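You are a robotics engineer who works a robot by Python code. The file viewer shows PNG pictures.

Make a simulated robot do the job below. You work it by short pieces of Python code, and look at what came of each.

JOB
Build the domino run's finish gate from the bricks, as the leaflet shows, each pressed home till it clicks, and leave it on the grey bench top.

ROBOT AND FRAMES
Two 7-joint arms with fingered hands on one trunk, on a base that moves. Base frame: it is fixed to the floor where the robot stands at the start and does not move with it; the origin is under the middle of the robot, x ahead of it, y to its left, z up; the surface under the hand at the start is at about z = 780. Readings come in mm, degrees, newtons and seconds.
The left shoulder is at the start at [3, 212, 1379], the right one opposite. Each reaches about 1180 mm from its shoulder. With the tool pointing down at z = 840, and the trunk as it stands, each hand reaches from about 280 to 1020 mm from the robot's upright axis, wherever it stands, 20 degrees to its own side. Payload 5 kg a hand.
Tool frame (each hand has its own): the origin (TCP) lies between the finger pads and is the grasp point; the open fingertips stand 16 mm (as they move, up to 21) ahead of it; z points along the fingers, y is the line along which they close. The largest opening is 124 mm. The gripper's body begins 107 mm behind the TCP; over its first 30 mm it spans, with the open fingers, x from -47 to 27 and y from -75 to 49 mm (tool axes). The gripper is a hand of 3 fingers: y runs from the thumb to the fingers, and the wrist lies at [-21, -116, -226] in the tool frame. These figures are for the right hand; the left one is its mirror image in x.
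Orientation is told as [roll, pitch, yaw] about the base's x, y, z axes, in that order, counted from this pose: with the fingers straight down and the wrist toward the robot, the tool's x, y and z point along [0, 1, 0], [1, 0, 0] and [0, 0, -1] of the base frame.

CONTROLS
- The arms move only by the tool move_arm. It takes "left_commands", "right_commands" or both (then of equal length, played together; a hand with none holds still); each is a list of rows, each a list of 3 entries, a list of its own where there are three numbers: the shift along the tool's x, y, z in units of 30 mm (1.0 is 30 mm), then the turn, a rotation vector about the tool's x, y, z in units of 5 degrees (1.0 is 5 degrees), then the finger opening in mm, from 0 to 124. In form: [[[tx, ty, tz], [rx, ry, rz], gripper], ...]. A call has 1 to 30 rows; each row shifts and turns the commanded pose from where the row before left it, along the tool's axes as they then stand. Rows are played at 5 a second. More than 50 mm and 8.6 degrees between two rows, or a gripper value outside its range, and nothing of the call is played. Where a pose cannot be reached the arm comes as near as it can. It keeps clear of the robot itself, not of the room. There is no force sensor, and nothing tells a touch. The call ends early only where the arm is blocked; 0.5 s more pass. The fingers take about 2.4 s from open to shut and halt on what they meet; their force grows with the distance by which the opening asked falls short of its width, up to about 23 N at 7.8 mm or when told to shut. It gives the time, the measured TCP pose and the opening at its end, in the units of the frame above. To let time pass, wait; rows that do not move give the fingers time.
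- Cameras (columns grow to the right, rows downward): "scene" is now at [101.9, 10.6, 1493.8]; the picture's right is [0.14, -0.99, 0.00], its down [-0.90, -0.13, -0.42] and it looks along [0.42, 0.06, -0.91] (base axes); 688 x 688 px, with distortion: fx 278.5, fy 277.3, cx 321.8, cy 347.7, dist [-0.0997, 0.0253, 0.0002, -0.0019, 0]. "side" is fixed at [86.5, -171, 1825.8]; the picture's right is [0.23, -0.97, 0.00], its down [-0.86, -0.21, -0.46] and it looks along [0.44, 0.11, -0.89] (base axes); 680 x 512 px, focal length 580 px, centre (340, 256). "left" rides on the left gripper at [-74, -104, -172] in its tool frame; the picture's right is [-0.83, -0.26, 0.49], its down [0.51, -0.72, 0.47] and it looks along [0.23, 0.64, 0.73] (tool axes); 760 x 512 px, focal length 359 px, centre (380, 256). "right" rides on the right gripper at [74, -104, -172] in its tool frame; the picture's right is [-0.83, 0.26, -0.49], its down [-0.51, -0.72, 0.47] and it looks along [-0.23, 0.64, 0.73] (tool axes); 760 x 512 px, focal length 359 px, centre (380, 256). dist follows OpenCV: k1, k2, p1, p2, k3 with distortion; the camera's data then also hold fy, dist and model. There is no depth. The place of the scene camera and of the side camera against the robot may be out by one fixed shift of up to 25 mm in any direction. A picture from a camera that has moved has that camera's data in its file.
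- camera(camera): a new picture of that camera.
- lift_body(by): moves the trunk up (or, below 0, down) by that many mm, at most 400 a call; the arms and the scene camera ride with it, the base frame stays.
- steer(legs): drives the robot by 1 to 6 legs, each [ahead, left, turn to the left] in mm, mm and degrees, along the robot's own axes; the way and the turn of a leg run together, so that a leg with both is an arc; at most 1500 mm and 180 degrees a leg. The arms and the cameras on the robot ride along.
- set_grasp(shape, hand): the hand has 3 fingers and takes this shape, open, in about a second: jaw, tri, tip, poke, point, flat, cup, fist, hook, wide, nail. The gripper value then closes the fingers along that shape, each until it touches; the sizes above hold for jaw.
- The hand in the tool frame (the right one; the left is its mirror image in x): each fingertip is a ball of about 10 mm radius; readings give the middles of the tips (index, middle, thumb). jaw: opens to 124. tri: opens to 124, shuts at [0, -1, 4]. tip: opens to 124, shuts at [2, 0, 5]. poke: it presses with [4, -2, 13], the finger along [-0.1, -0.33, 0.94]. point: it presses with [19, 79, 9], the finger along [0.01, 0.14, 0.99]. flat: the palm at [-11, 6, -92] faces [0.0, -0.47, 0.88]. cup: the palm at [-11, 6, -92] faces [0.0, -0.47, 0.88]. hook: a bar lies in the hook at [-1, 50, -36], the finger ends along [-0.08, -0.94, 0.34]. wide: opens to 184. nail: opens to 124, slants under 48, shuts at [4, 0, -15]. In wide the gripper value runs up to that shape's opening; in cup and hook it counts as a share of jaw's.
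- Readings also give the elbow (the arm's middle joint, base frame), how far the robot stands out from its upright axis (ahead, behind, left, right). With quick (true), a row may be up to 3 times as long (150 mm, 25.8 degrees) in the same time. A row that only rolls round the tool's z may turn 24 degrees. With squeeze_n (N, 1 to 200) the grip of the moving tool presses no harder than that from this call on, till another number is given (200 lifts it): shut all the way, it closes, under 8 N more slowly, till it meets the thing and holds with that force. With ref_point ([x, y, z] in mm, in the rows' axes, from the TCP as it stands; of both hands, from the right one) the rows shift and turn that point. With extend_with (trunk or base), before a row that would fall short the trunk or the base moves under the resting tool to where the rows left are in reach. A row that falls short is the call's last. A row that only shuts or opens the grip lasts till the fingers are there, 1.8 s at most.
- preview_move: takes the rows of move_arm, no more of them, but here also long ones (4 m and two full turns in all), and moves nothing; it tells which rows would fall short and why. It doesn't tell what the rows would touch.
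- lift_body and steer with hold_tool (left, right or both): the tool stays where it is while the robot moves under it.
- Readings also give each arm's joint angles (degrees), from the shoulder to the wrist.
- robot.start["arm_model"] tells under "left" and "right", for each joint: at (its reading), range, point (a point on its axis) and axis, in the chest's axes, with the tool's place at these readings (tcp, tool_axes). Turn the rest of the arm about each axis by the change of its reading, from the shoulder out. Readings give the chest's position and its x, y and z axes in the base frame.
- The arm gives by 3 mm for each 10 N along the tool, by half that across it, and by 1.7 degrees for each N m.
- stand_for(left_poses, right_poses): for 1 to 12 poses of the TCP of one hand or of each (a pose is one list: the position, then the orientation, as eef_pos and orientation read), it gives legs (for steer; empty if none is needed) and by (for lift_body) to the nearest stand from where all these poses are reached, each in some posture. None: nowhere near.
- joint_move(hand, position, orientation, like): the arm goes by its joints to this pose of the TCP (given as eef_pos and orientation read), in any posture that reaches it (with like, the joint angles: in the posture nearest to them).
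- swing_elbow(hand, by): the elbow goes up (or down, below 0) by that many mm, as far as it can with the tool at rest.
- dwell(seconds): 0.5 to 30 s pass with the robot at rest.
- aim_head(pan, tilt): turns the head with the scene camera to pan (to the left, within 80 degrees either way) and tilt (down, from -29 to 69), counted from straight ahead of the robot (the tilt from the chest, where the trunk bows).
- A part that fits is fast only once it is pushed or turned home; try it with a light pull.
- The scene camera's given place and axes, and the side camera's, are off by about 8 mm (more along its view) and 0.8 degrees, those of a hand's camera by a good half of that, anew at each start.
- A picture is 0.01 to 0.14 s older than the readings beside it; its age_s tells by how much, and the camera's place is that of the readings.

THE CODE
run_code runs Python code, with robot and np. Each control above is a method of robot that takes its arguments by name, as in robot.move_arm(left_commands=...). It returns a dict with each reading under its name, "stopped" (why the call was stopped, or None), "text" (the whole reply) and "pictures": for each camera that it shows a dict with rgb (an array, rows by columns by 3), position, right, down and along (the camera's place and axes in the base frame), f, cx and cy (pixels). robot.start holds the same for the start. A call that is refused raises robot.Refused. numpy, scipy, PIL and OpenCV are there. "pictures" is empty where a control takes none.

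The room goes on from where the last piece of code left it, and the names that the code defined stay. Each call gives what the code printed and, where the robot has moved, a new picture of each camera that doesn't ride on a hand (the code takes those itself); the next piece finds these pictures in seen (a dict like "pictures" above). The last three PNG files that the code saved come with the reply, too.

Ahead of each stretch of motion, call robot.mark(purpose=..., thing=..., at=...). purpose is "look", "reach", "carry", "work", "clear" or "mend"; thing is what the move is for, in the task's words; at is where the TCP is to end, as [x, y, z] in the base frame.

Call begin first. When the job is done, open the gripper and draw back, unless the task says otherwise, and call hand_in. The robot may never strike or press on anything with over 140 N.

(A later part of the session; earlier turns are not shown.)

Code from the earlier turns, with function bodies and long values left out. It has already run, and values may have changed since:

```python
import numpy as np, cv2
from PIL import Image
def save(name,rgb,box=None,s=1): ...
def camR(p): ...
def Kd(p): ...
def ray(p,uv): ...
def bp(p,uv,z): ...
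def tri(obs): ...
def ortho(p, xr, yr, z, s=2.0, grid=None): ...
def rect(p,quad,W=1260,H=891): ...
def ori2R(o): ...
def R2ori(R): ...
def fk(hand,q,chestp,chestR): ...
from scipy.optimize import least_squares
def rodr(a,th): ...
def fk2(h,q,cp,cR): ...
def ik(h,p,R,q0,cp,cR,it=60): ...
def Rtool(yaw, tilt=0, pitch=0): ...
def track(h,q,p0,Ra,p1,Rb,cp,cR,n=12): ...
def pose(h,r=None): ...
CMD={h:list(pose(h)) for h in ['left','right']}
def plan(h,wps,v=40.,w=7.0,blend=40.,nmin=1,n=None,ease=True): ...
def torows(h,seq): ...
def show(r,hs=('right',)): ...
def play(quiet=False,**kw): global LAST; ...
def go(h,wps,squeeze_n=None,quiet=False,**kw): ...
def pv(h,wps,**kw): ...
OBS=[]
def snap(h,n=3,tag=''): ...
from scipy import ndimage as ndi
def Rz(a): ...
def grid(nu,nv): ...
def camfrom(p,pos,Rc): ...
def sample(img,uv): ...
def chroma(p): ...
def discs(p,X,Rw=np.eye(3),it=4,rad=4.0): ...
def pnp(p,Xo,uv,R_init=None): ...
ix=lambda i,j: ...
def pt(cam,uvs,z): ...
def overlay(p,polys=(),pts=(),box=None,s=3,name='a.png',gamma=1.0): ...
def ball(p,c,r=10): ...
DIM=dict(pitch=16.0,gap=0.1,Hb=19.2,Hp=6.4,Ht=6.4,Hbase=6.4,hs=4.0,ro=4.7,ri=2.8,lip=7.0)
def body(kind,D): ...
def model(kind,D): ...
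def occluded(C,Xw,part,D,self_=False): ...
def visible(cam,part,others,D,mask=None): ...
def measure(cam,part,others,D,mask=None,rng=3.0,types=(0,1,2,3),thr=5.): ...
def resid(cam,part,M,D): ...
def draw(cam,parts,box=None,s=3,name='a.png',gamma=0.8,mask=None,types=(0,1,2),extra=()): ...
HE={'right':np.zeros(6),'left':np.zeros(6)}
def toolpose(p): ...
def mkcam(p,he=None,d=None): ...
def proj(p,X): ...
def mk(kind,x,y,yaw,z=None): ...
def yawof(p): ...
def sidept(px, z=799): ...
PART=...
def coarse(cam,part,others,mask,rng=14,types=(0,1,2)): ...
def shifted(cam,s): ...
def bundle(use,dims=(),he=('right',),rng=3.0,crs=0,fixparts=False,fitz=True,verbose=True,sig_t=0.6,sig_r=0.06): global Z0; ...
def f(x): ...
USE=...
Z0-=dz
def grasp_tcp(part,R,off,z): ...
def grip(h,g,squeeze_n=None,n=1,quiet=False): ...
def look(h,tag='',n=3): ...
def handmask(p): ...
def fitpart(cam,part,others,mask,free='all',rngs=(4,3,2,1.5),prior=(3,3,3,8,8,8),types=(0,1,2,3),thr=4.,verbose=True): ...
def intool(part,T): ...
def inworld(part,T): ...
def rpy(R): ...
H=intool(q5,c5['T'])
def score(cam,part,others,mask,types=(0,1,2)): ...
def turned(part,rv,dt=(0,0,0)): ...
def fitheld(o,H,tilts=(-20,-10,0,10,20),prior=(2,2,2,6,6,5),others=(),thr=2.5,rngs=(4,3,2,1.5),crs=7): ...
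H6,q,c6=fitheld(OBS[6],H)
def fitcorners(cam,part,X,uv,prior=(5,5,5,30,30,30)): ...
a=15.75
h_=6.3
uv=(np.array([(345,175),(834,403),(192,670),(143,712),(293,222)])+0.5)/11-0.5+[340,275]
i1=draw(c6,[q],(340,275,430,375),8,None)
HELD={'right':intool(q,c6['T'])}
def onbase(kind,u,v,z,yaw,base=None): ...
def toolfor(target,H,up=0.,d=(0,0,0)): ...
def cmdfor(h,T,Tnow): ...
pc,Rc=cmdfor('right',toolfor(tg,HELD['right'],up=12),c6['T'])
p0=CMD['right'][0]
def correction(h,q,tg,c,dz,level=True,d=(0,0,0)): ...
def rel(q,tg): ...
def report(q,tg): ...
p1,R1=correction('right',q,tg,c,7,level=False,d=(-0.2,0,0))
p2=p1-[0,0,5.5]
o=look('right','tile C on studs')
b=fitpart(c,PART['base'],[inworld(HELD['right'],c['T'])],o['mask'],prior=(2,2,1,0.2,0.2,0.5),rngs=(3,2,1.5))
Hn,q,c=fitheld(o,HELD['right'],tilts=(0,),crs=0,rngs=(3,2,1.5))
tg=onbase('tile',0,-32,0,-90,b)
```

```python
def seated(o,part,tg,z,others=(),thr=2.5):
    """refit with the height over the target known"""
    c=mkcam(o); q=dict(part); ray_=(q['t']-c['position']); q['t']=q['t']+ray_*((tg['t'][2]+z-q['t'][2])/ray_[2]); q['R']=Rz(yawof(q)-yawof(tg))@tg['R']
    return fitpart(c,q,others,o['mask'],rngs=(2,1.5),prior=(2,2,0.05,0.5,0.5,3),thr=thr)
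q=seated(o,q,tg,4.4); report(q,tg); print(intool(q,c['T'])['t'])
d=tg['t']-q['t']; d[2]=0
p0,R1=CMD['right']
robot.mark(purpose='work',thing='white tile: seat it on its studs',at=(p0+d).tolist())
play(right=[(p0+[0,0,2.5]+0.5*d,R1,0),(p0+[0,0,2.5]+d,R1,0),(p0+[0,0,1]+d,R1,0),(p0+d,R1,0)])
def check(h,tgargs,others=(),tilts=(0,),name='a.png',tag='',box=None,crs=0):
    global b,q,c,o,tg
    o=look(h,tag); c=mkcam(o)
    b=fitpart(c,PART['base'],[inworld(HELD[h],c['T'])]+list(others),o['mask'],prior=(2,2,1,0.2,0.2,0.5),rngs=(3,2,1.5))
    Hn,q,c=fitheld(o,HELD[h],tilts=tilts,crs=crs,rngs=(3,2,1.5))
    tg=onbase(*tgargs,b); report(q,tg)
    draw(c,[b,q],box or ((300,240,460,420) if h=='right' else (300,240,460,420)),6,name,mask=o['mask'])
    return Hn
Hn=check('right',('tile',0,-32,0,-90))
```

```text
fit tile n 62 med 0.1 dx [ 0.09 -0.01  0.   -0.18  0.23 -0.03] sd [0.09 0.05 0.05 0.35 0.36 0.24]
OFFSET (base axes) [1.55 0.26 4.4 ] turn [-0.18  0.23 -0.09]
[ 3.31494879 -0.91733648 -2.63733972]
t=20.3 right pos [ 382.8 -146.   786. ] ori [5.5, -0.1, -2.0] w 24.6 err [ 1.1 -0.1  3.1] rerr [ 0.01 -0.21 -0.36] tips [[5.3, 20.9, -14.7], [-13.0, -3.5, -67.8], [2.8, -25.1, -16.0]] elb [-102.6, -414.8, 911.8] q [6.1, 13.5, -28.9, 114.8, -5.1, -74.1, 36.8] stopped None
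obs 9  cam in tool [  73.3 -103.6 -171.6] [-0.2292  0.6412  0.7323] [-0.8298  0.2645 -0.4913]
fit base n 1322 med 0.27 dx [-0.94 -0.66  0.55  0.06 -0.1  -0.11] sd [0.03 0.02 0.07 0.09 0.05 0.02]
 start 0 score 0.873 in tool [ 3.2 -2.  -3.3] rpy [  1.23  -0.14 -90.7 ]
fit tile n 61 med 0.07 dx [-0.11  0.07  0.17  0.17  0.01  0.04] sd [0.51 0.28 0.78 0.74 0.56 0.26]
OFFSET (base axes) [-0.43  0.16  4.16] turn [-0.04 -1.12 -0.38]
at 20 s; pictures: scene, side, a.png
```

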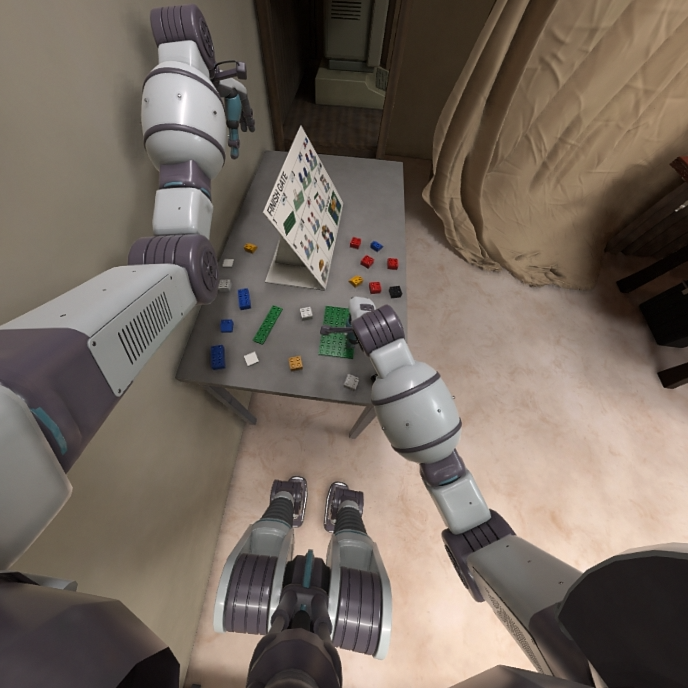

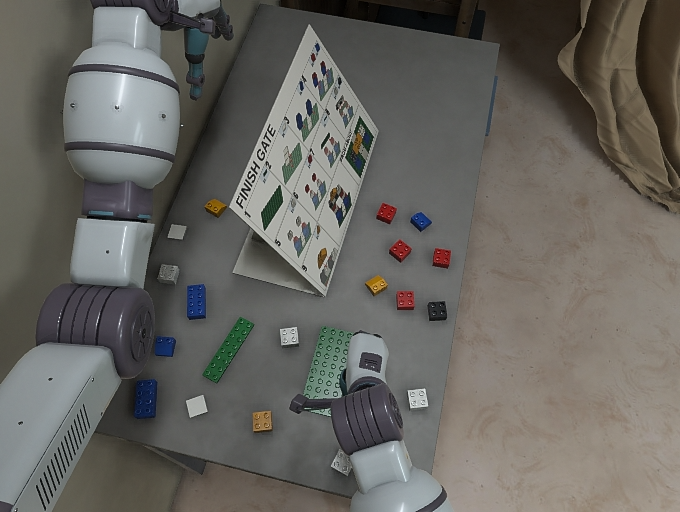

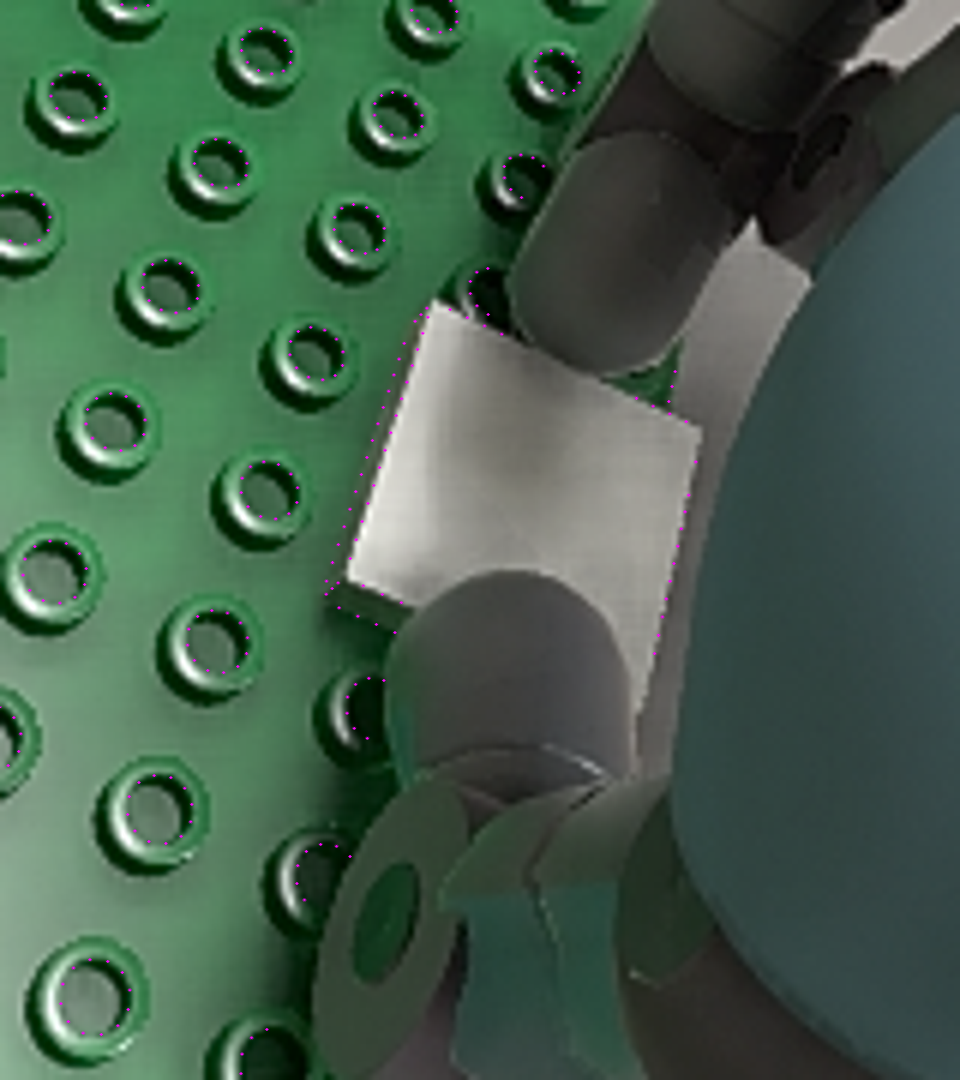

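```python
def actual(h,o,b):
    """tool pose with the plate's seen place taken as PART['base']"""
    T=mkcam(o)['T']; B=PART['base']; dR=B['R']@b['R'].T
    return B['t']+dR@(T[0]-b['t']),dR@T[1]
Ta=actual('right',o,b); print(Ta[0],Ta[0]-CMD['right'][0])
for k in (7,8,9):
    bb=fitpart(mkcam(OBS[k]),PART['base'],[inworld(HELD['right'],mkcam(OBS[k])['T'])],OBS[k]['mask'],prior=(2,2,1,0.2,0.2,0.5),verbose=False); print(k,(actual('right',OBS[k],bb)[0]-OBS[k]['cmd'][0]).round(2))
p0,R1=CMD['right']
tgt=onbase('tile',0,-32,0,-90)
tipc=np.array([4.5,-1.0,-15.5])
ph=tgt['t']+[0,0,6.4+10]-R1@tipc   # TCP with the shut tips on the tile at home
ph[:2]-=(Ta[0]-p0)[:2]; print(ph,p0)
robot.mark(purpose='work',thing='white tile: press home',at=ph.tolist())
up=np.r_[ph[:2],p0[2]+11]
play(right=[(p0+[0,0,2],R1,33),(p0+[0,0,6],R1,34),(up,R1,32),(up,R1,18),(up,R1,4),(up-[0,0,2],R1,0),(up-[0,0,6],R1,0),(ph-[0,0,1],R1,0),(ph-[0,0,3],R1,0)],squeeze_n=20)
o=look('right','pressing C'); c=mkcam(o)
b=fitpart(c,PART['base'],[onbase('tile',0,-32,2,-90)],o['mask'],prior=(2,2,2,0.2,0.2,0.5)); print((actual('right',o,b)[0]-CMD['right'][0]).round(2),(actual('right',o,b)[0]-ph).round(2))
draw(c,[b,onbase('tile',0,-32,0,-90,b)],(300,240,460,420),6,'a.png')
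```

```text
[ 383.97685834 -145.58825311  785.23874053] [2.25851624 0.28797504 2.34610012]
7 [ 0.83 -0.55  0.25]
8 [1.48 0.08 3.38]
9 [2.26 0.29 2.35]
[ 381.00845389 -146.03199508  785.34745692] [ 381.71834211 -145.87622815  782.89264042]
t=24.4 right pos [ 381.6 -146.2  787.7] ori [5.6, -0.1, -2.0] w 0.0 err [ 0.6 -0.2  5.4] rerr [ 0.11 -0.22 -0.36] tips [[6.6, 4.9, -15.6], [-12.5, -3.8, -63.7], [3.2, -9.3, -17.3]] elb [-102.6, -414.5, 908.6] q [6.0, 13.4, -28.8, 115.1, -5.3, -74.3, 36.7] stopped None
obs 10 pressing C cam in tool [  73.3 -102.8 -172. ] [-0.2323  0.6414  0.7312] [-0.8292  0.2624 -0.4936]
fit base n 1341 med 0.27 dx [-1.77 -1.32  0.87  0.06 -0.06 -0.28] sd [0.03 0.02 0.07 0.09 0.05 0.02]
[3.1  0.69 4.47] [3.1  0.69 1.47]
at 24 s; pictures: scene, side, a.png
```

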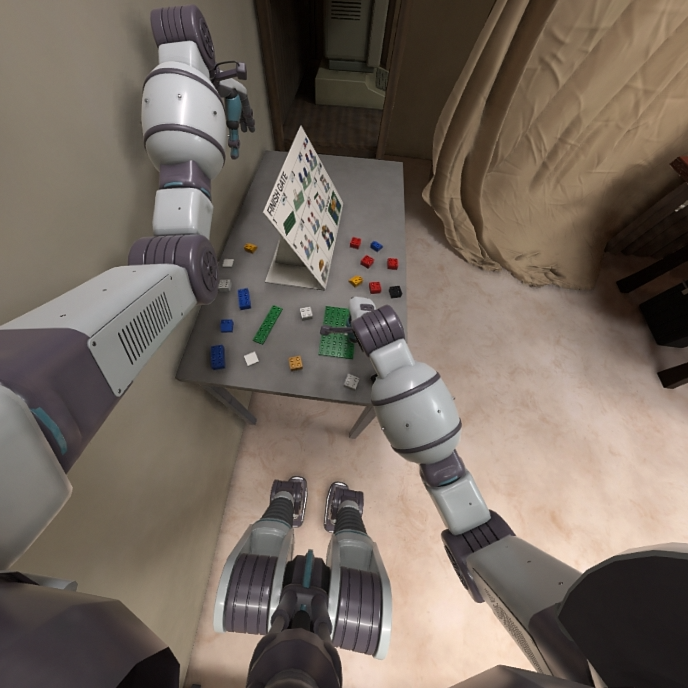

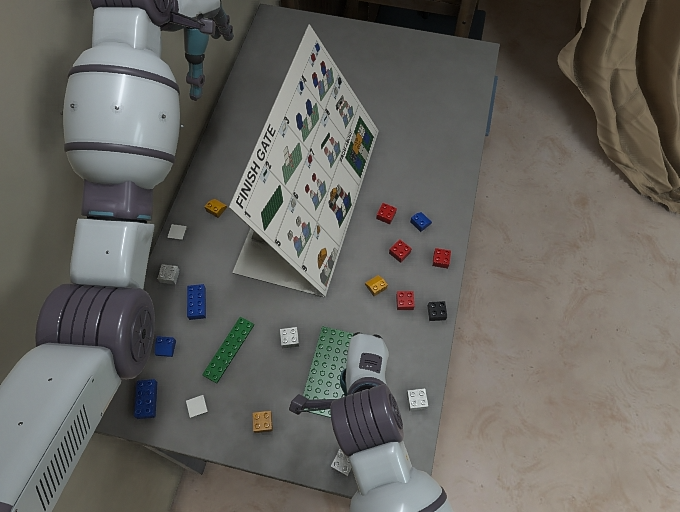

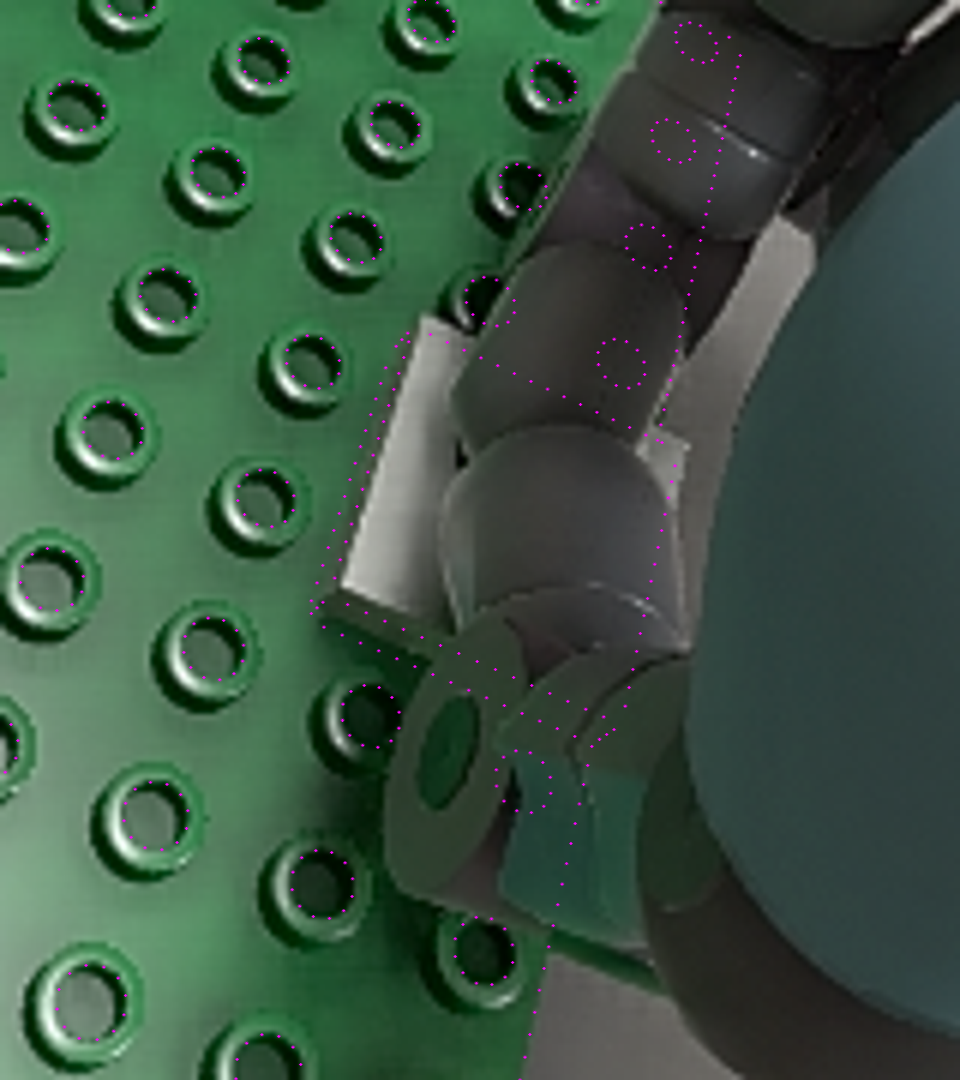

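```python
def height(o,b,tgargs,others=(),zs=np.arange(-2,7.01,0.25),verbose=True):
    c=mkcam(o); k,u,v,z,yaw=tgargs; sc=[]
    for dz in zs: sc.append(score(c,onbase(k,u,v,z+dz,yaw,b),[b]+list(others),o['mask']))
    sc=ndi.gaussian_filter1d(np.array(sc),1); j=sc.argmax()
    q=fitpart(c,onbase(k,u,v,z+zs[j],yaw,b),[b]+list(others),o['mask'],rngs=(1.5,1.2),prior=(0.12,0.12,2,1,1,0.3),thr=2.5,verbose=False)
    tg=onbase(k,u,v,z,yaw,b)
    if verbose: print('height over home',zs[j],'score',sc[j].round(2),'refined',(q['t']-tg['t']).round(2),rpy(q['R']@tg['R'].T))
    return q
def findbase(o,others=(),upd=False,crs=0,verbose=True):
    c=mkcam(o); b=dict(PART['base'])
    if crs:
        s=coarse(c,b,list(others),o['mask'],crs); v=bp(c,proj(c,b['t'])+s,b['t'][2]); b['t']=v
    b=fitpart(c,b,list(others),o['mask'],prior=(3,3,2,0.2,0.2,1.0),rngs=(3,2.5,2,1.5),verbose=verbose)
    if upd: PART['base']=mk('base',b['t'][0],b['t'][1],yawof(b))
    return b
def bp(p,uv,z):
    if 'dist' in p or 'T' not in p:
        v=ray(p,uv)
    else:
        u=np.atleast_2d(np.array(uv,float)); v=np.c_[(u-[p['cx'],p['cy']])/p['f'],np.ones(len(u))]@np.array([p['right'],p['down'],p['along']])
    t=(z-p['position'][2])/v[:,2]; o=p['position']+v*t[:,None]
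    return o[0] if np.ndim(uv)==1 else o
TC=('tile',0,-32,0,-90)
b=findbase(o,[onbase(*TC)],True); height(o,b,TC)
go('right',[(CMD['right'][0]-[0,0,5],None,0)],v=2.5,ease=False)
o=look('right','pressing C 2'); b=findbase(o,[onbase(*TC)],True); q=height(o,b,TC)
draw(mkcam(o),[b,onbase(*TC,b)],(300,240,460,420),6,'a.png',mask=o['mask'])
```

```text
fit base n 1340 med 0.27 dx [-1.77 -1.32  0.87  0.05 -0.07 -0.28] sd [0.03 0.02 0.07 0.09 0.05 0.02]
height over home 3.0 score 0.68 refined [-0.01  0.02  2.69] [ 0.55  0.18 -0.05]
t=25.2 right pos [ 380.5 -145.2  785.3] ori [5.6, -0.2, -2.0] w 0.0 err [-0.5  0.8  8. ] rerr [ 0.11 -0.32 -0.36] tips [[8.1, 3.5, -16.0], [-13.1, -2.8, -70.5], [3.8, -9.1, -17.5]] elb [-103.6, -413.4, 908.1] q [5.9, 13.3, -28.8, 114.7, -5.4, -73.8, 36.8] stopped None
obs 11 pressing C 2 cam in tool [  73.9 -101.3 -171.4] [-0.2336  0.6407  0.7313] [-0.8291  0.2617 -0.4942]
fit base n 1327 med 0.27 dx [-0.1   0.74  0.74  0.09 -0.02 -0.04] sd [0.03 0.02 0.07 0.09 0.05 0.02]
height over home 0.25 score 0.72 refined [0.03 0.01 0.53] [-0.88 -0.2  -0.08]
at 25 s; pictures: scene, side, a.png
```

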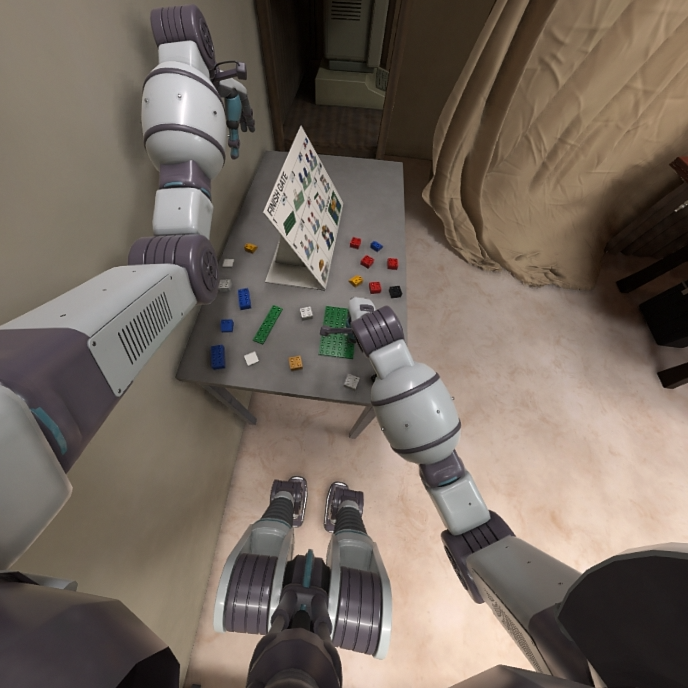

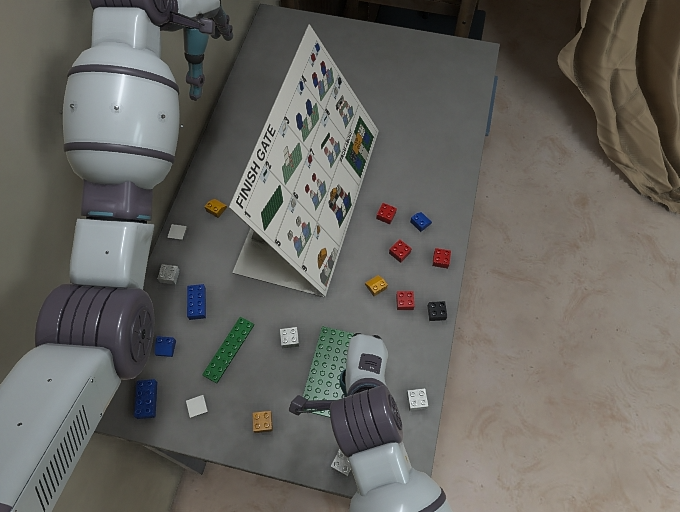

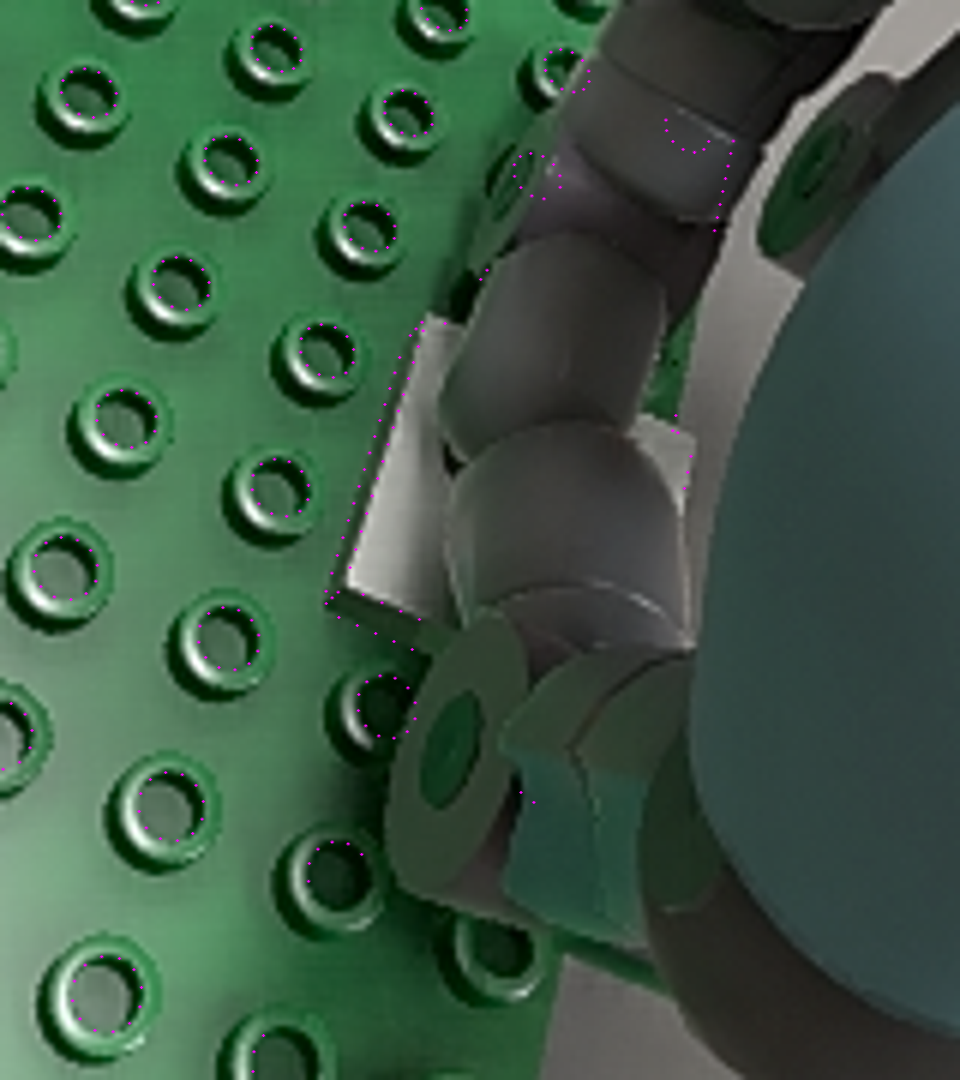

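```python
go('right',[(CMD['right'][0]-[0,0,4],None,0)],v=2,ease=False)
o=look('right','pressing C 3'); b=findbase(o,[onbase(*TC)],True); q=height(o,b,TC)
draw(mkcam(o),[b,onbase(*TC,b)],(300,240,460,420),6,'a.png',mask=o['mask'])
```

```text
t=26.1 right pos [ 380.5 -145.   784.8] ori [5.5, -0.2, -1.9] w 0.0 err [-0.5  1.  11.5] rerr [ 0.01 -0.31 -0.26] tips [[8.1, 3.7, -17.0], [-13.1, -2.8, -70.5], [3.8, -9.1, -17.5]] elb [-103.6, -413.4, 908.1] q [5.9, 13.3, -28.8, 114.6, -5.4, -73.7, 36.8] stopped None
obs 12 pressing C 3 cam in tool [  73.6 -101.2 -171.6] [-0.2329  0.6404  0.7319] [-0.8306  0.2604 -0.4923]
fit base n 1324 med 0.27 dx [-0.03  0.01  0.79  0.04  0.    0.05] sd [0.03 0.02 0.07 0.09 0.05 0.02]
height over home 0.25 score 0.7 refined [0.03 0.02 0.42] [-0.71 -0.09 -0.07]
at 26 s; pictures: scene, side, a.png
```

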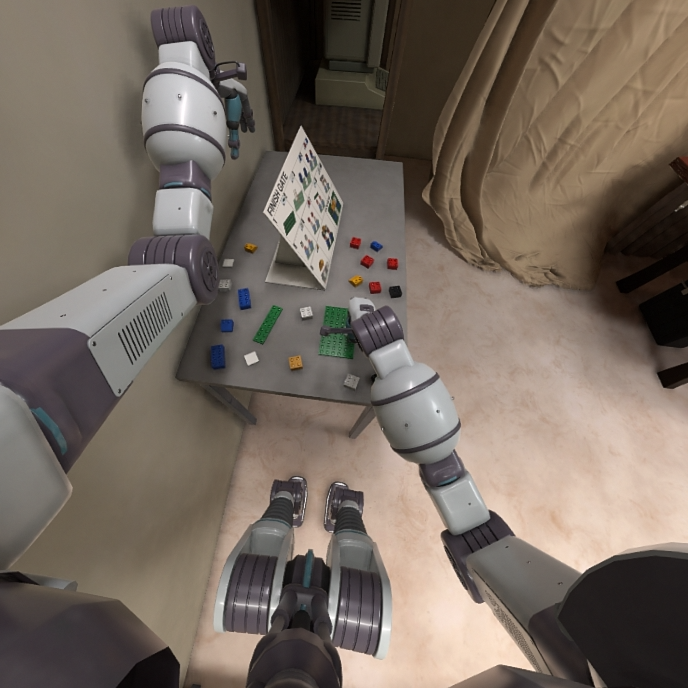

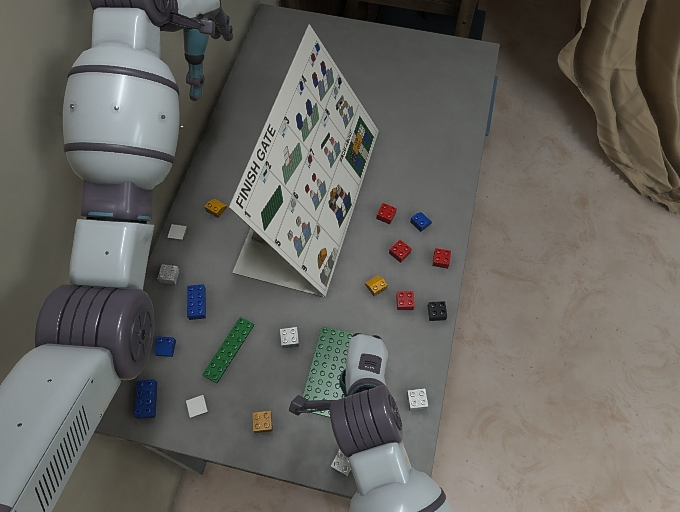

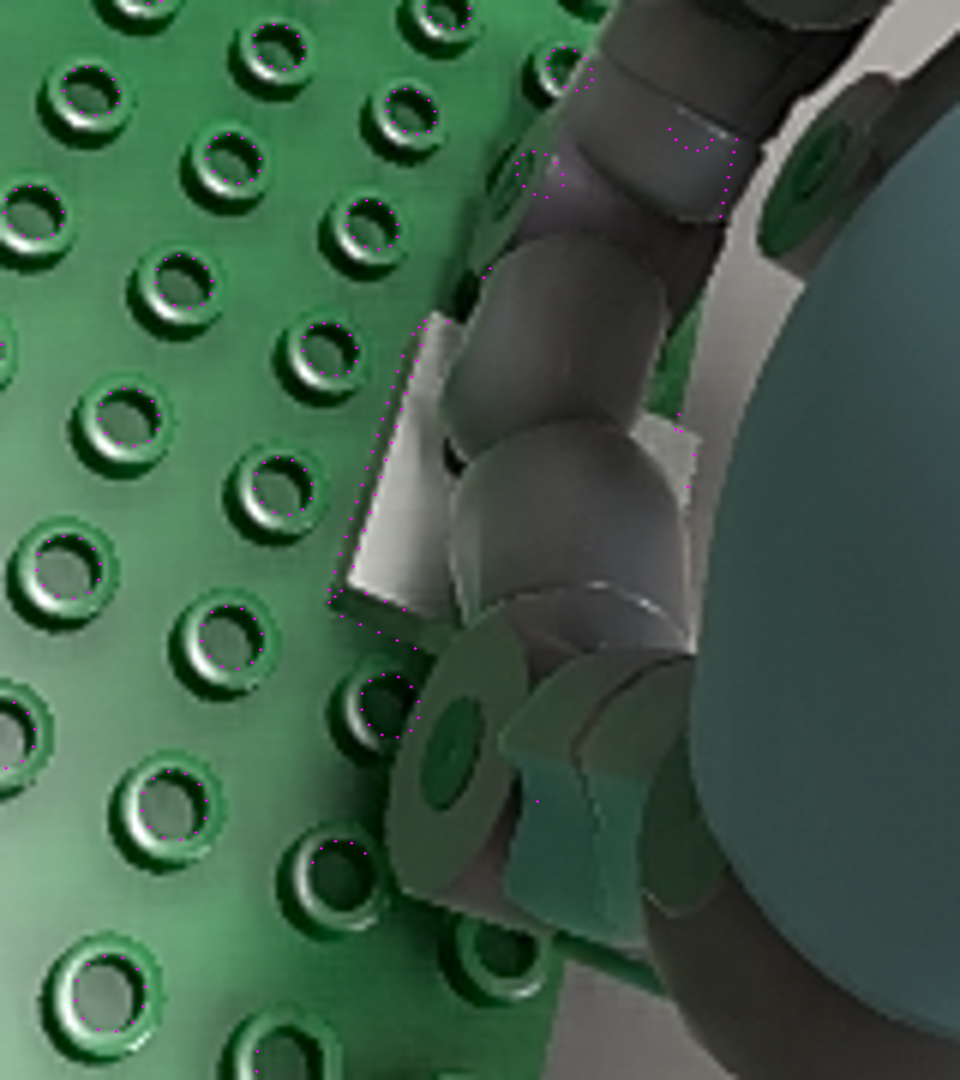

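```python
PLACED={'tileC':TC}
PART['tileC']['set']=True
Rg=Rtool(yawof(PART['tileA'])); pg=grasp_tcp(PART['tileA'],Rg,(3.6,-1,-15.6),Z0+10-0.5)
p0=CMD['right'][0]
robot.mark(purpose='reach',thing='white tile',at=pg.tolist())
go('right',[(np.r_[p0[:2],835],None,0),(pg+[10,-25,72],Rg,43),(pg+[0,0,45],Rg,43)],v=38,blend=25)
o=look('right','hover tile A')
# recalibrate with nominal sizes
import inspect
DIM.update(Hb=19.2,Hbase=6.4,Hp=6.4,Ht=6.4,hs=4.3,gap=0.25,lip=7.0,ri=2.9,ro=4.55)
newbase=dict(PART['base']); PART['base']=mk('base',382.5,-110.7,-0.2)
PART['tileC'].pop('set')
USE[7]=['base','w3']; USE[o['id']]=['tileA','beam','B2','s1','B1']
OBS[7]['mask']=OBS[7]['mask'].copy(); OBS[7]['mask'][285:360,350:420]=True
draw(mkcam(o),[PART[n] for n in USE[o['id']]+['w4','tileB']],(0,0,520,512),2.5,'a.png',mask=o['mask'])
```

```text
t=28.8 right pos [270.1 111.9 817.8] ori [0.2, 0.3, 32.6] w 42.4 err [ 1.2  1.4 -0.5] rerr [ 0.01  0.36 -0.26] tips [[3.6, 30.8, -13.9], [-12.4, -4.3, -56.0], [2.9, -31.5, -15.9]] elb [-14.4, -340.5, 913.5] q [17.9, 6.2, -58.5, 111.8, -4.2, -79.4, 28.6] stopped None
obs 13 hover tile A cam in tool [  73.4 -105.3 -172.7] [-0.2346  0.6421  0.7298] [-0.8293  0.2596 -0.495 ]
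at 29 s; pictures: scene, side, a.png
```

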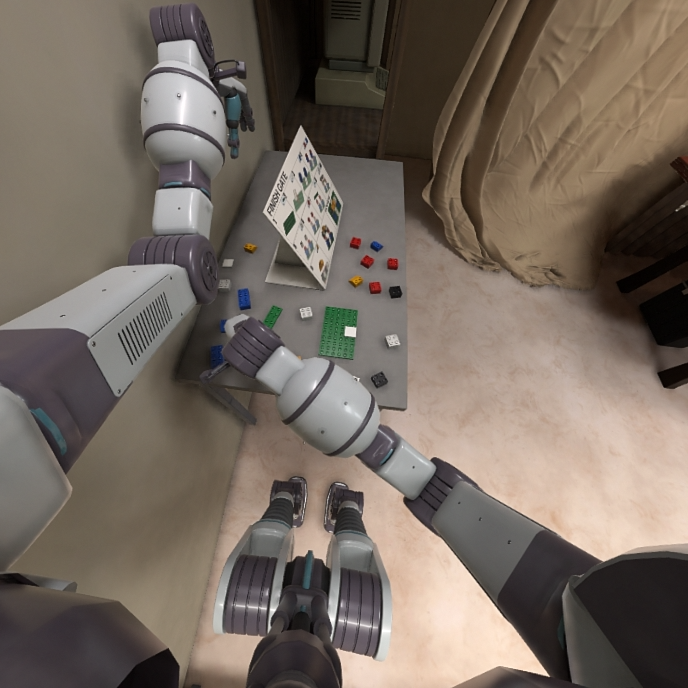

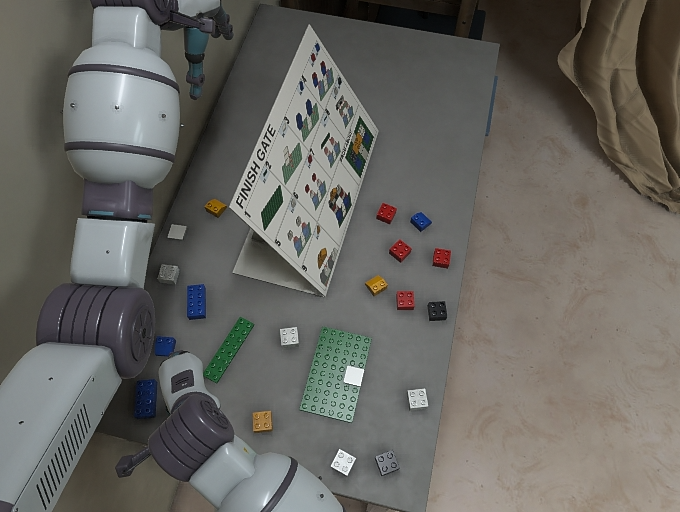

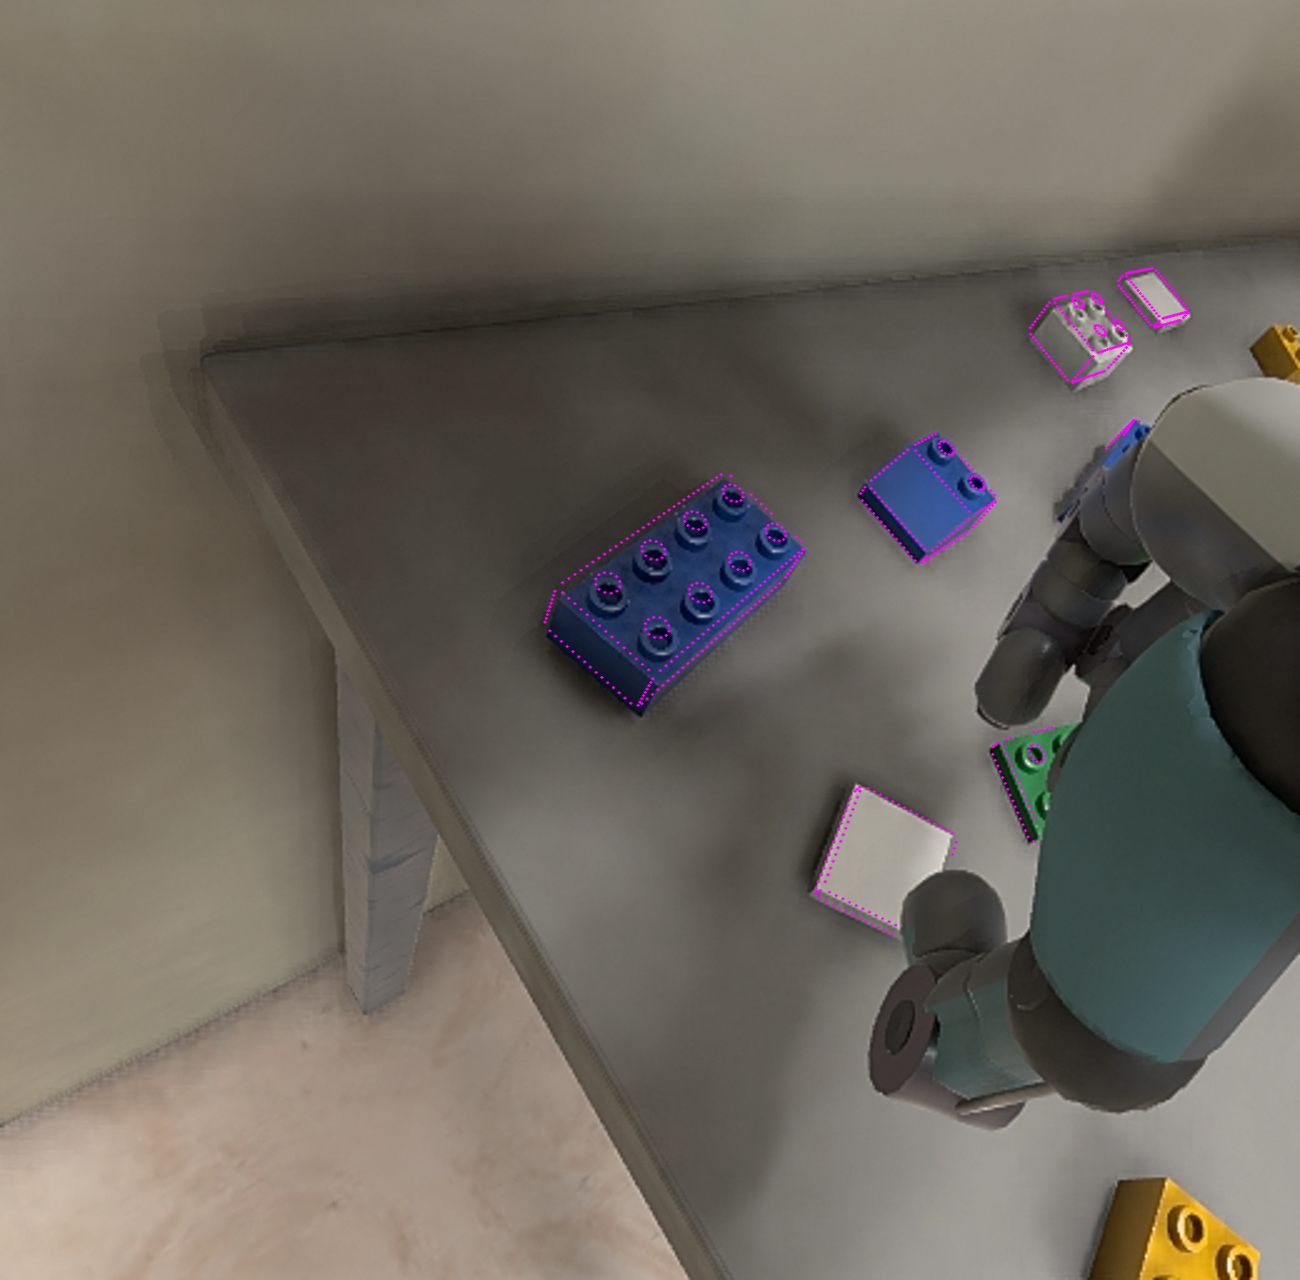

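```python
HEP={'right':(np.array([0,0,-6.5,0,0,0]),np.array([4,4,0.7,.4,.4,.4])),'left':(np.zeros(6),np.array([4,4,4,.4,.4,.4]))}
def bundle(use,dims=(),he=('right',),rng=3.0,crs=0,fixparts=False,fitz=True,verbose=True,sig_t=0.6,sig_r=0.08,occl={}):
    global Z0
    Ms=[]
    for k,names in use.items():
        p=OBS[k]; cam=mkcam(p); oth=[PART[n] for n in names]+occl.get(k,[])
        for n in names:
            c=cam
            if crs:
                s=coarse(cam,PART[n],oth,p['mask'],crs if np.isscalar(crs) else crs.get(n,crs['*']))
                if s is None: continue
                c=shifted(cam,s)
            M=measure(c,PART[n],oth,DIM,p['mask'],rng,thr=3.5)
            if M is not None and len(M['i'])>10: Ms.append((k,n,M))
    ks=list(use); ns=sorted({m[1] for m in Ms})
    if fixparts: ns=[n for n in ns if fixparts is not True and n not in fixparts]
    x0=np.concatenate([HE[h] for h in he]+[OBS[k].get('d',np.zeros(6)) for k in ks]+[[PART[n]['t'][0],PART[n]['t'][1],yawof(PART[n])] for n in ns]+[[Z0],[DIM[d] for d in dims]])
    def unpack(x):
        a=0;H=dict(HE)
        for h in he: H[h]=x[a:a+6];a+=6
        d={}
        for k in ks: d[k]=x[a:a+6];a+=6
        z=x[a+3*len(ns)] if fitz else Z0; Pp={}
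        for n in ns: Pp[n]=mk(PART[n]['kind'],*x[a:a+3],z=z);a+=3
        a+=1; D=dict(DIM)
        for q in dims: D[q]=x[a];a+=1
        return H,d,Pp,z,D
    def f(x,parts=False):
        H,d,Pp,z,D=unpack(x); cams={k:mkcam(OBS[k],H[OBS[k]['hand']],d[k]) for k in ks}; out=[];raw=[]
        for k,n,M in Ms:
            e=resid(cams[k],Pp.get(n,PART[n]),M,D); raw.append(e)
            out.append(np.sign(e)*np.sqrt(np.log1p((e/0.5)**2))*M['w']*0.6*(0.6 if n.startswith('base') else 1))
        if parts: return raw
        for h in he: out.append((H[h]-HEP[h][0])/HEP[h][1])
        for k in ks: out.append(d[k]/np.array([sig_t]*3+[sig_r]*3))
        out.append([(z-780)/2 if fitz else x[-1-len(dims)]-Z0])
        return np.concatenate(out)
    s=least_squares(f,x0,x_scale='jac',max_nfev=25)
    H,d,Pp,z,D=unpack(s.x); HE.update(H); DIM.update(D); Z0=z
    for k in ks: OBS[k]['d']=d[k]
    for n in PART:
        if n in Pp: PART[n].update(Pp[n])
        else: PART[n]['t'][2]=Z0
    if verbose:
        sd=np.sqrt(np.diag(np.linalg.pinv(s.jac.T@s.jac)))
        for j,h in enumerate(he): print('HE',h,HE[h].round(2),'sd',sd[6*j:6*j+6].round(2))
        print('Z0',round(Z0,2),round(sd[-1-len(dims)],2),{q:round(float(DIM[q]),2) for q in dims}); print({k:d[k].round(2).tolist() for k in ks})
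        print([(k,n,len(e),round(float(np.median(np.abs(e))),2)) for (k,n,M),e in zip(Ms,f(s.x,True))])
PART['base0']=PART['base']; PART['base']=newbase
for k in USE: USE[k]=['base0' if n=='base' else n for n in USE[k]]
USE[13]=['tileA','B2','s1','w4','tileB','beam']; USE[3]+=['w4','tileB']
USE[6]=['base0','w1','w2','k2']
bundle(USE,crs={'base0':2,'*':4},rng=2.5,verbose=False); bundle(USE,rng=1.8,dims=('hs','gap','ri'))
for n in ['tileA','tileB','w4','B1','B2','s1','beam','base0']: print(n,PART[n]['t'].round(1),round(yawof(PART[n]),1))
c=mkcam(OBS[13])
print('wall',bp(c,np.array([(0,1125),(340,948),(465,893)])/2.5,0).round(0),'bench edge',bp(c,np.array([(205,357),(700,303),(1295,240)])/2.5,Z0).round(0))
draw(c,[PART[n] for n in USE[13]],(200,80,520,400),4,'a.png',mask=OBS[13]['mask'])
```

```text
HE right [ 2.16 -4.72 -6.68  0.    0.19  0.24] sd [0.54 0.49 0.66 0.05 0.06 0.09]
Z0 778.79 0.73 {'hs': 4.22, 'gap': 0.27, 'ri': 2.9}
{2: [-0.27, -0.03, -0.29, 0.0, -0.09, 0.03], 3: [0.3, -0.49, 0.27, -0.03, 0.02, -0.02], 1: [0.22, 0.35, 0.06, -0.0, 0.01, -0.01], 7: [-0.14, -0.21, -0.24, -0.02, 0.01, -0.03], 13: [0.24, 0.05, -0.4, -0.04, 0.02, 0.05], 6: [-0.36, 0.34, 0.71, 0.0, 0.03, -0.02]}
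[(2, 'base0', 1596, 0.29), (2, 'tileC', 99, 0.23), (2, 'w1', 187, 0.18), (2, 'w3', 122, 0.15), (2, 'k1', 209, 0.19), (2, 'r1', 210, 0.17), (2, 'r2', 207, 0.23), (2, 'r3', 205, 0.24), (2, 'r4', 204, 0.26), (2, 's2', 165, 0.2), (2, 'y2', 178, 0.11), (3, 'base0', 1706, 0.24), (3, 'tileC', 89, 0.12), (3, 'w1', 213, 0.15), (3, 'w2', 198, 0.17), (3, 'w3', 196, 0.19), (3, 'k2', 182, 0.17), (3, 'or', 177, 0.21), (3, 'tileA', 99, 0.15), (3, 'beam', 583, 0.31), (3, 'B1', 328, 0.28), (3, 's1', 158, 0.24), (3, 'w4', 176, 0.33), (3, 'tileB', 98, 0.16), (1, 'r1', 190, 0.2), (1, 'r2', 213, 0.15), (1, 'r3', 213, 0.18), (1, 'r4', 211, 0.15), (1, 's2', 176, 0.11), (1, 'k1', 213, 0.49), (7, 'base0', 1319, 0.22), (7, 'w3', 182, 0.13), (13, 'tileA', 80, 0.1), (13, 'B2', 350, 0.14), (13, 's1', 163, 0.16), (13, 'w4', 203, 0.23), (13, 'tileB', 97, 0.12), (13, 'beam', 66, 0.25), (6, 'base0', 1634, 0.25), (6, 'w1', 209, 0.17), (6, 'w2', 195, 0.18), (6, 'k2', 180, 0.18)]
tileA [265.4 114.3 778.8] 33.1
tileB [590.4 273.6 778.8] 4.3
w4 [494.9 254.1 778.8] 5.8
B1 [452.2 180.9 778.8] 19.5
B2 [256.  204.9 778.8] 18.3
s1 [354.6 207.8 778.8] -171.2
beam [378.8  92.6 778.8] -14.8
base0 [ 382.5 -110.8  778.8] -0.1
wall [[-15. 318.   0.]
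 [211. 320.   0.]
 [317. 313.   0.]] bench edge [[185. 309. 779.]
 [328. 309. 779.]
 [829. 306. 779.]]
at 29 s; pictures: a.png
```

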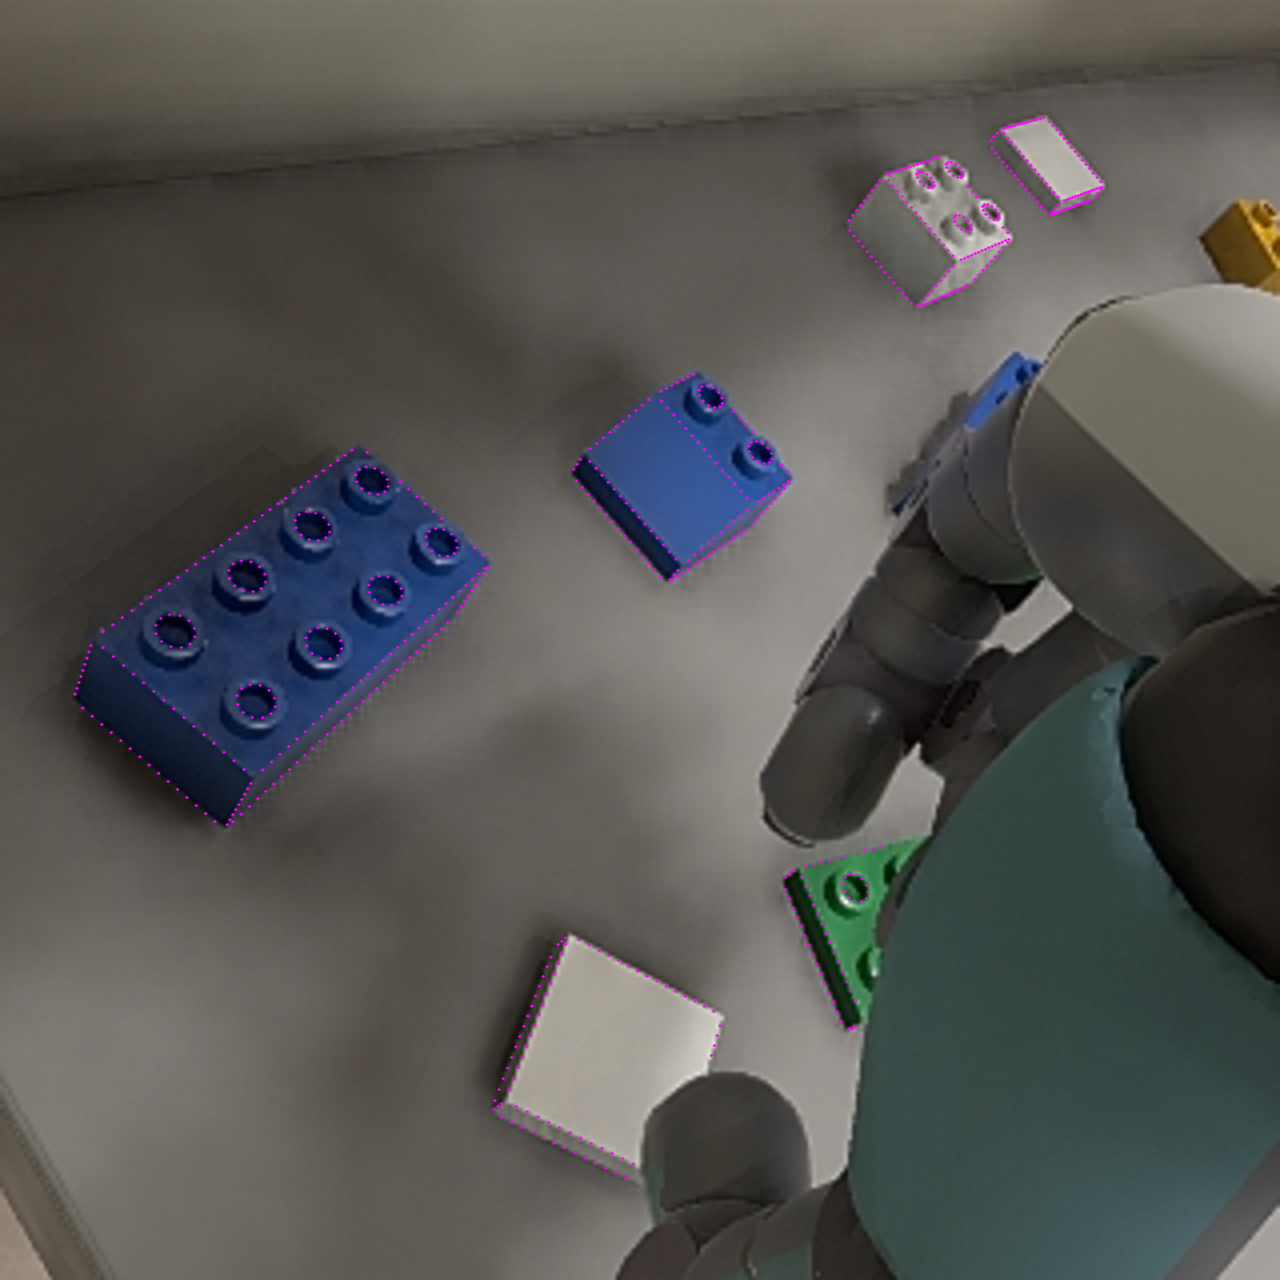

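```python
def Tact(h):
    o=[x for x in OBS if x['hand']==h][-1]; return mkcam(o)['T'],o['cmd']
def bias(h):
    T,cm=Tact(h); return T[0]-cm[0]
def placed(b=None): return [onbase(*a,b) for a in PLACED.values()]
def nailpick(h,name,R,off,lift=30,z=None):
    p=PART[name]; pg=grasp_tcp(p,R,off,Z0+9.7); bs=bias(h); pg[:2]-=bs[:2]
    if z is not None: pg[2]=z
    print('grasp',pg.round(1),'bias',bs.round(1))
    go(h,[(pg+[0,0,14],R,43),(pg,R,43)],v=14,blend=8)
    grip(h,0,squeeze_n=5)
    return pg
Rg=Rtool(yawof(PART['tileA'])-2)
pg=nailpick('right','tileA',Rg,(4.2,-1.2,-15.6),z=773.0)
H0=dict(kind='tile',t=np.array([4.2,-1.3,-2.6]),R=Rtool(-2).T@np.eye(3))
TA=('tile',0,0,0,0)
pc,Rc=toolfor(onbase(*TA),H0,up=16,d=(0,1,0)); pc-=[0.8,-0.3,0.3]
robot.mark(purpose='carry',thing='white tile',at=pc.tolist())
s=plan('right',[(pg+[0,0,24],None,0)],v=8,ease=False); keep=CMD['right']; CMD['right']=[s[-1][0],s[-1][1]]
s+=plan('right',[(pg+[6,-12,55],Rg,0),(pc+[-8,15,32],Rc,0),(pc,Rc,0)],v=32,blend=25); CMD['right']=keep
play(right=s)
HELD['right']=H0
o=look('right','tile A over plate')
draw(mkcam(o),[PART['base'],inworld(H0,mkcam(o)['T'])]+placed(),(300,240,460,420),6,'a.png',mask=o['mask'])
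```

```text
grasp [267.4 110.6 773. ] bias [ 1.2  0.7 -0.5]
t=30.1 right pos [269.7 111.8 775. ] ori [0.3, 0.1, 31.3] w 43.4 err [2.3 1.2 2. ] rerr [0.2  0.24 0.2 ] tips [[3.8, 30.9, -14.4], [-12.4, -4.3, -56.0], [3.1, -31.9, -17.3]] elb [-31.8, -347.3, 912.9] q [16.0, 6.7, -58.7, 107.5, -6.3, -74.0, 30.3] stopped None
t=31.9 right pos [268.9 111.2 774.2] ori [0.3, 0.1, 31.3] w 27.3 err [1.5 0.6 1.2] rerr [0.2  0.24 0.2 ] tips [[4.5, 22.4, -14.8], [-12.4, -4.2, -62.4], [3.4, -23.4, -16.7]] elb [-34.6, -344.4, 911.6] q [15.9, 6.7, -58.7, 107.6, -6.4, -73.9, 30.3] stopped None
t=35.1 right pos [ 379.9 -114.1  798.2] ori [-0.1, 0.0, -2.3] w 24.8 err [-1.   0.1 -0.1] rerr [-0.1   0.    0.16] tips [[5.7, 21.1, -14.8], [-13.4, -3.0, -68.4], [3.5, -24.7, -15.9]] elb [-40.9, -435.1, 916.6] q [13.8, 16.3, -40.5, 114.1, -9.1, -82.4, 45.8] stopped None
obs 14 tile A over plate cam in tool [  73.4 -101.5 -171.8] [-0.231   0.6397  0.7331] [-0.8311  0.2619 -0.4906]
at 35 s; pictures: scene, side, a.png
```

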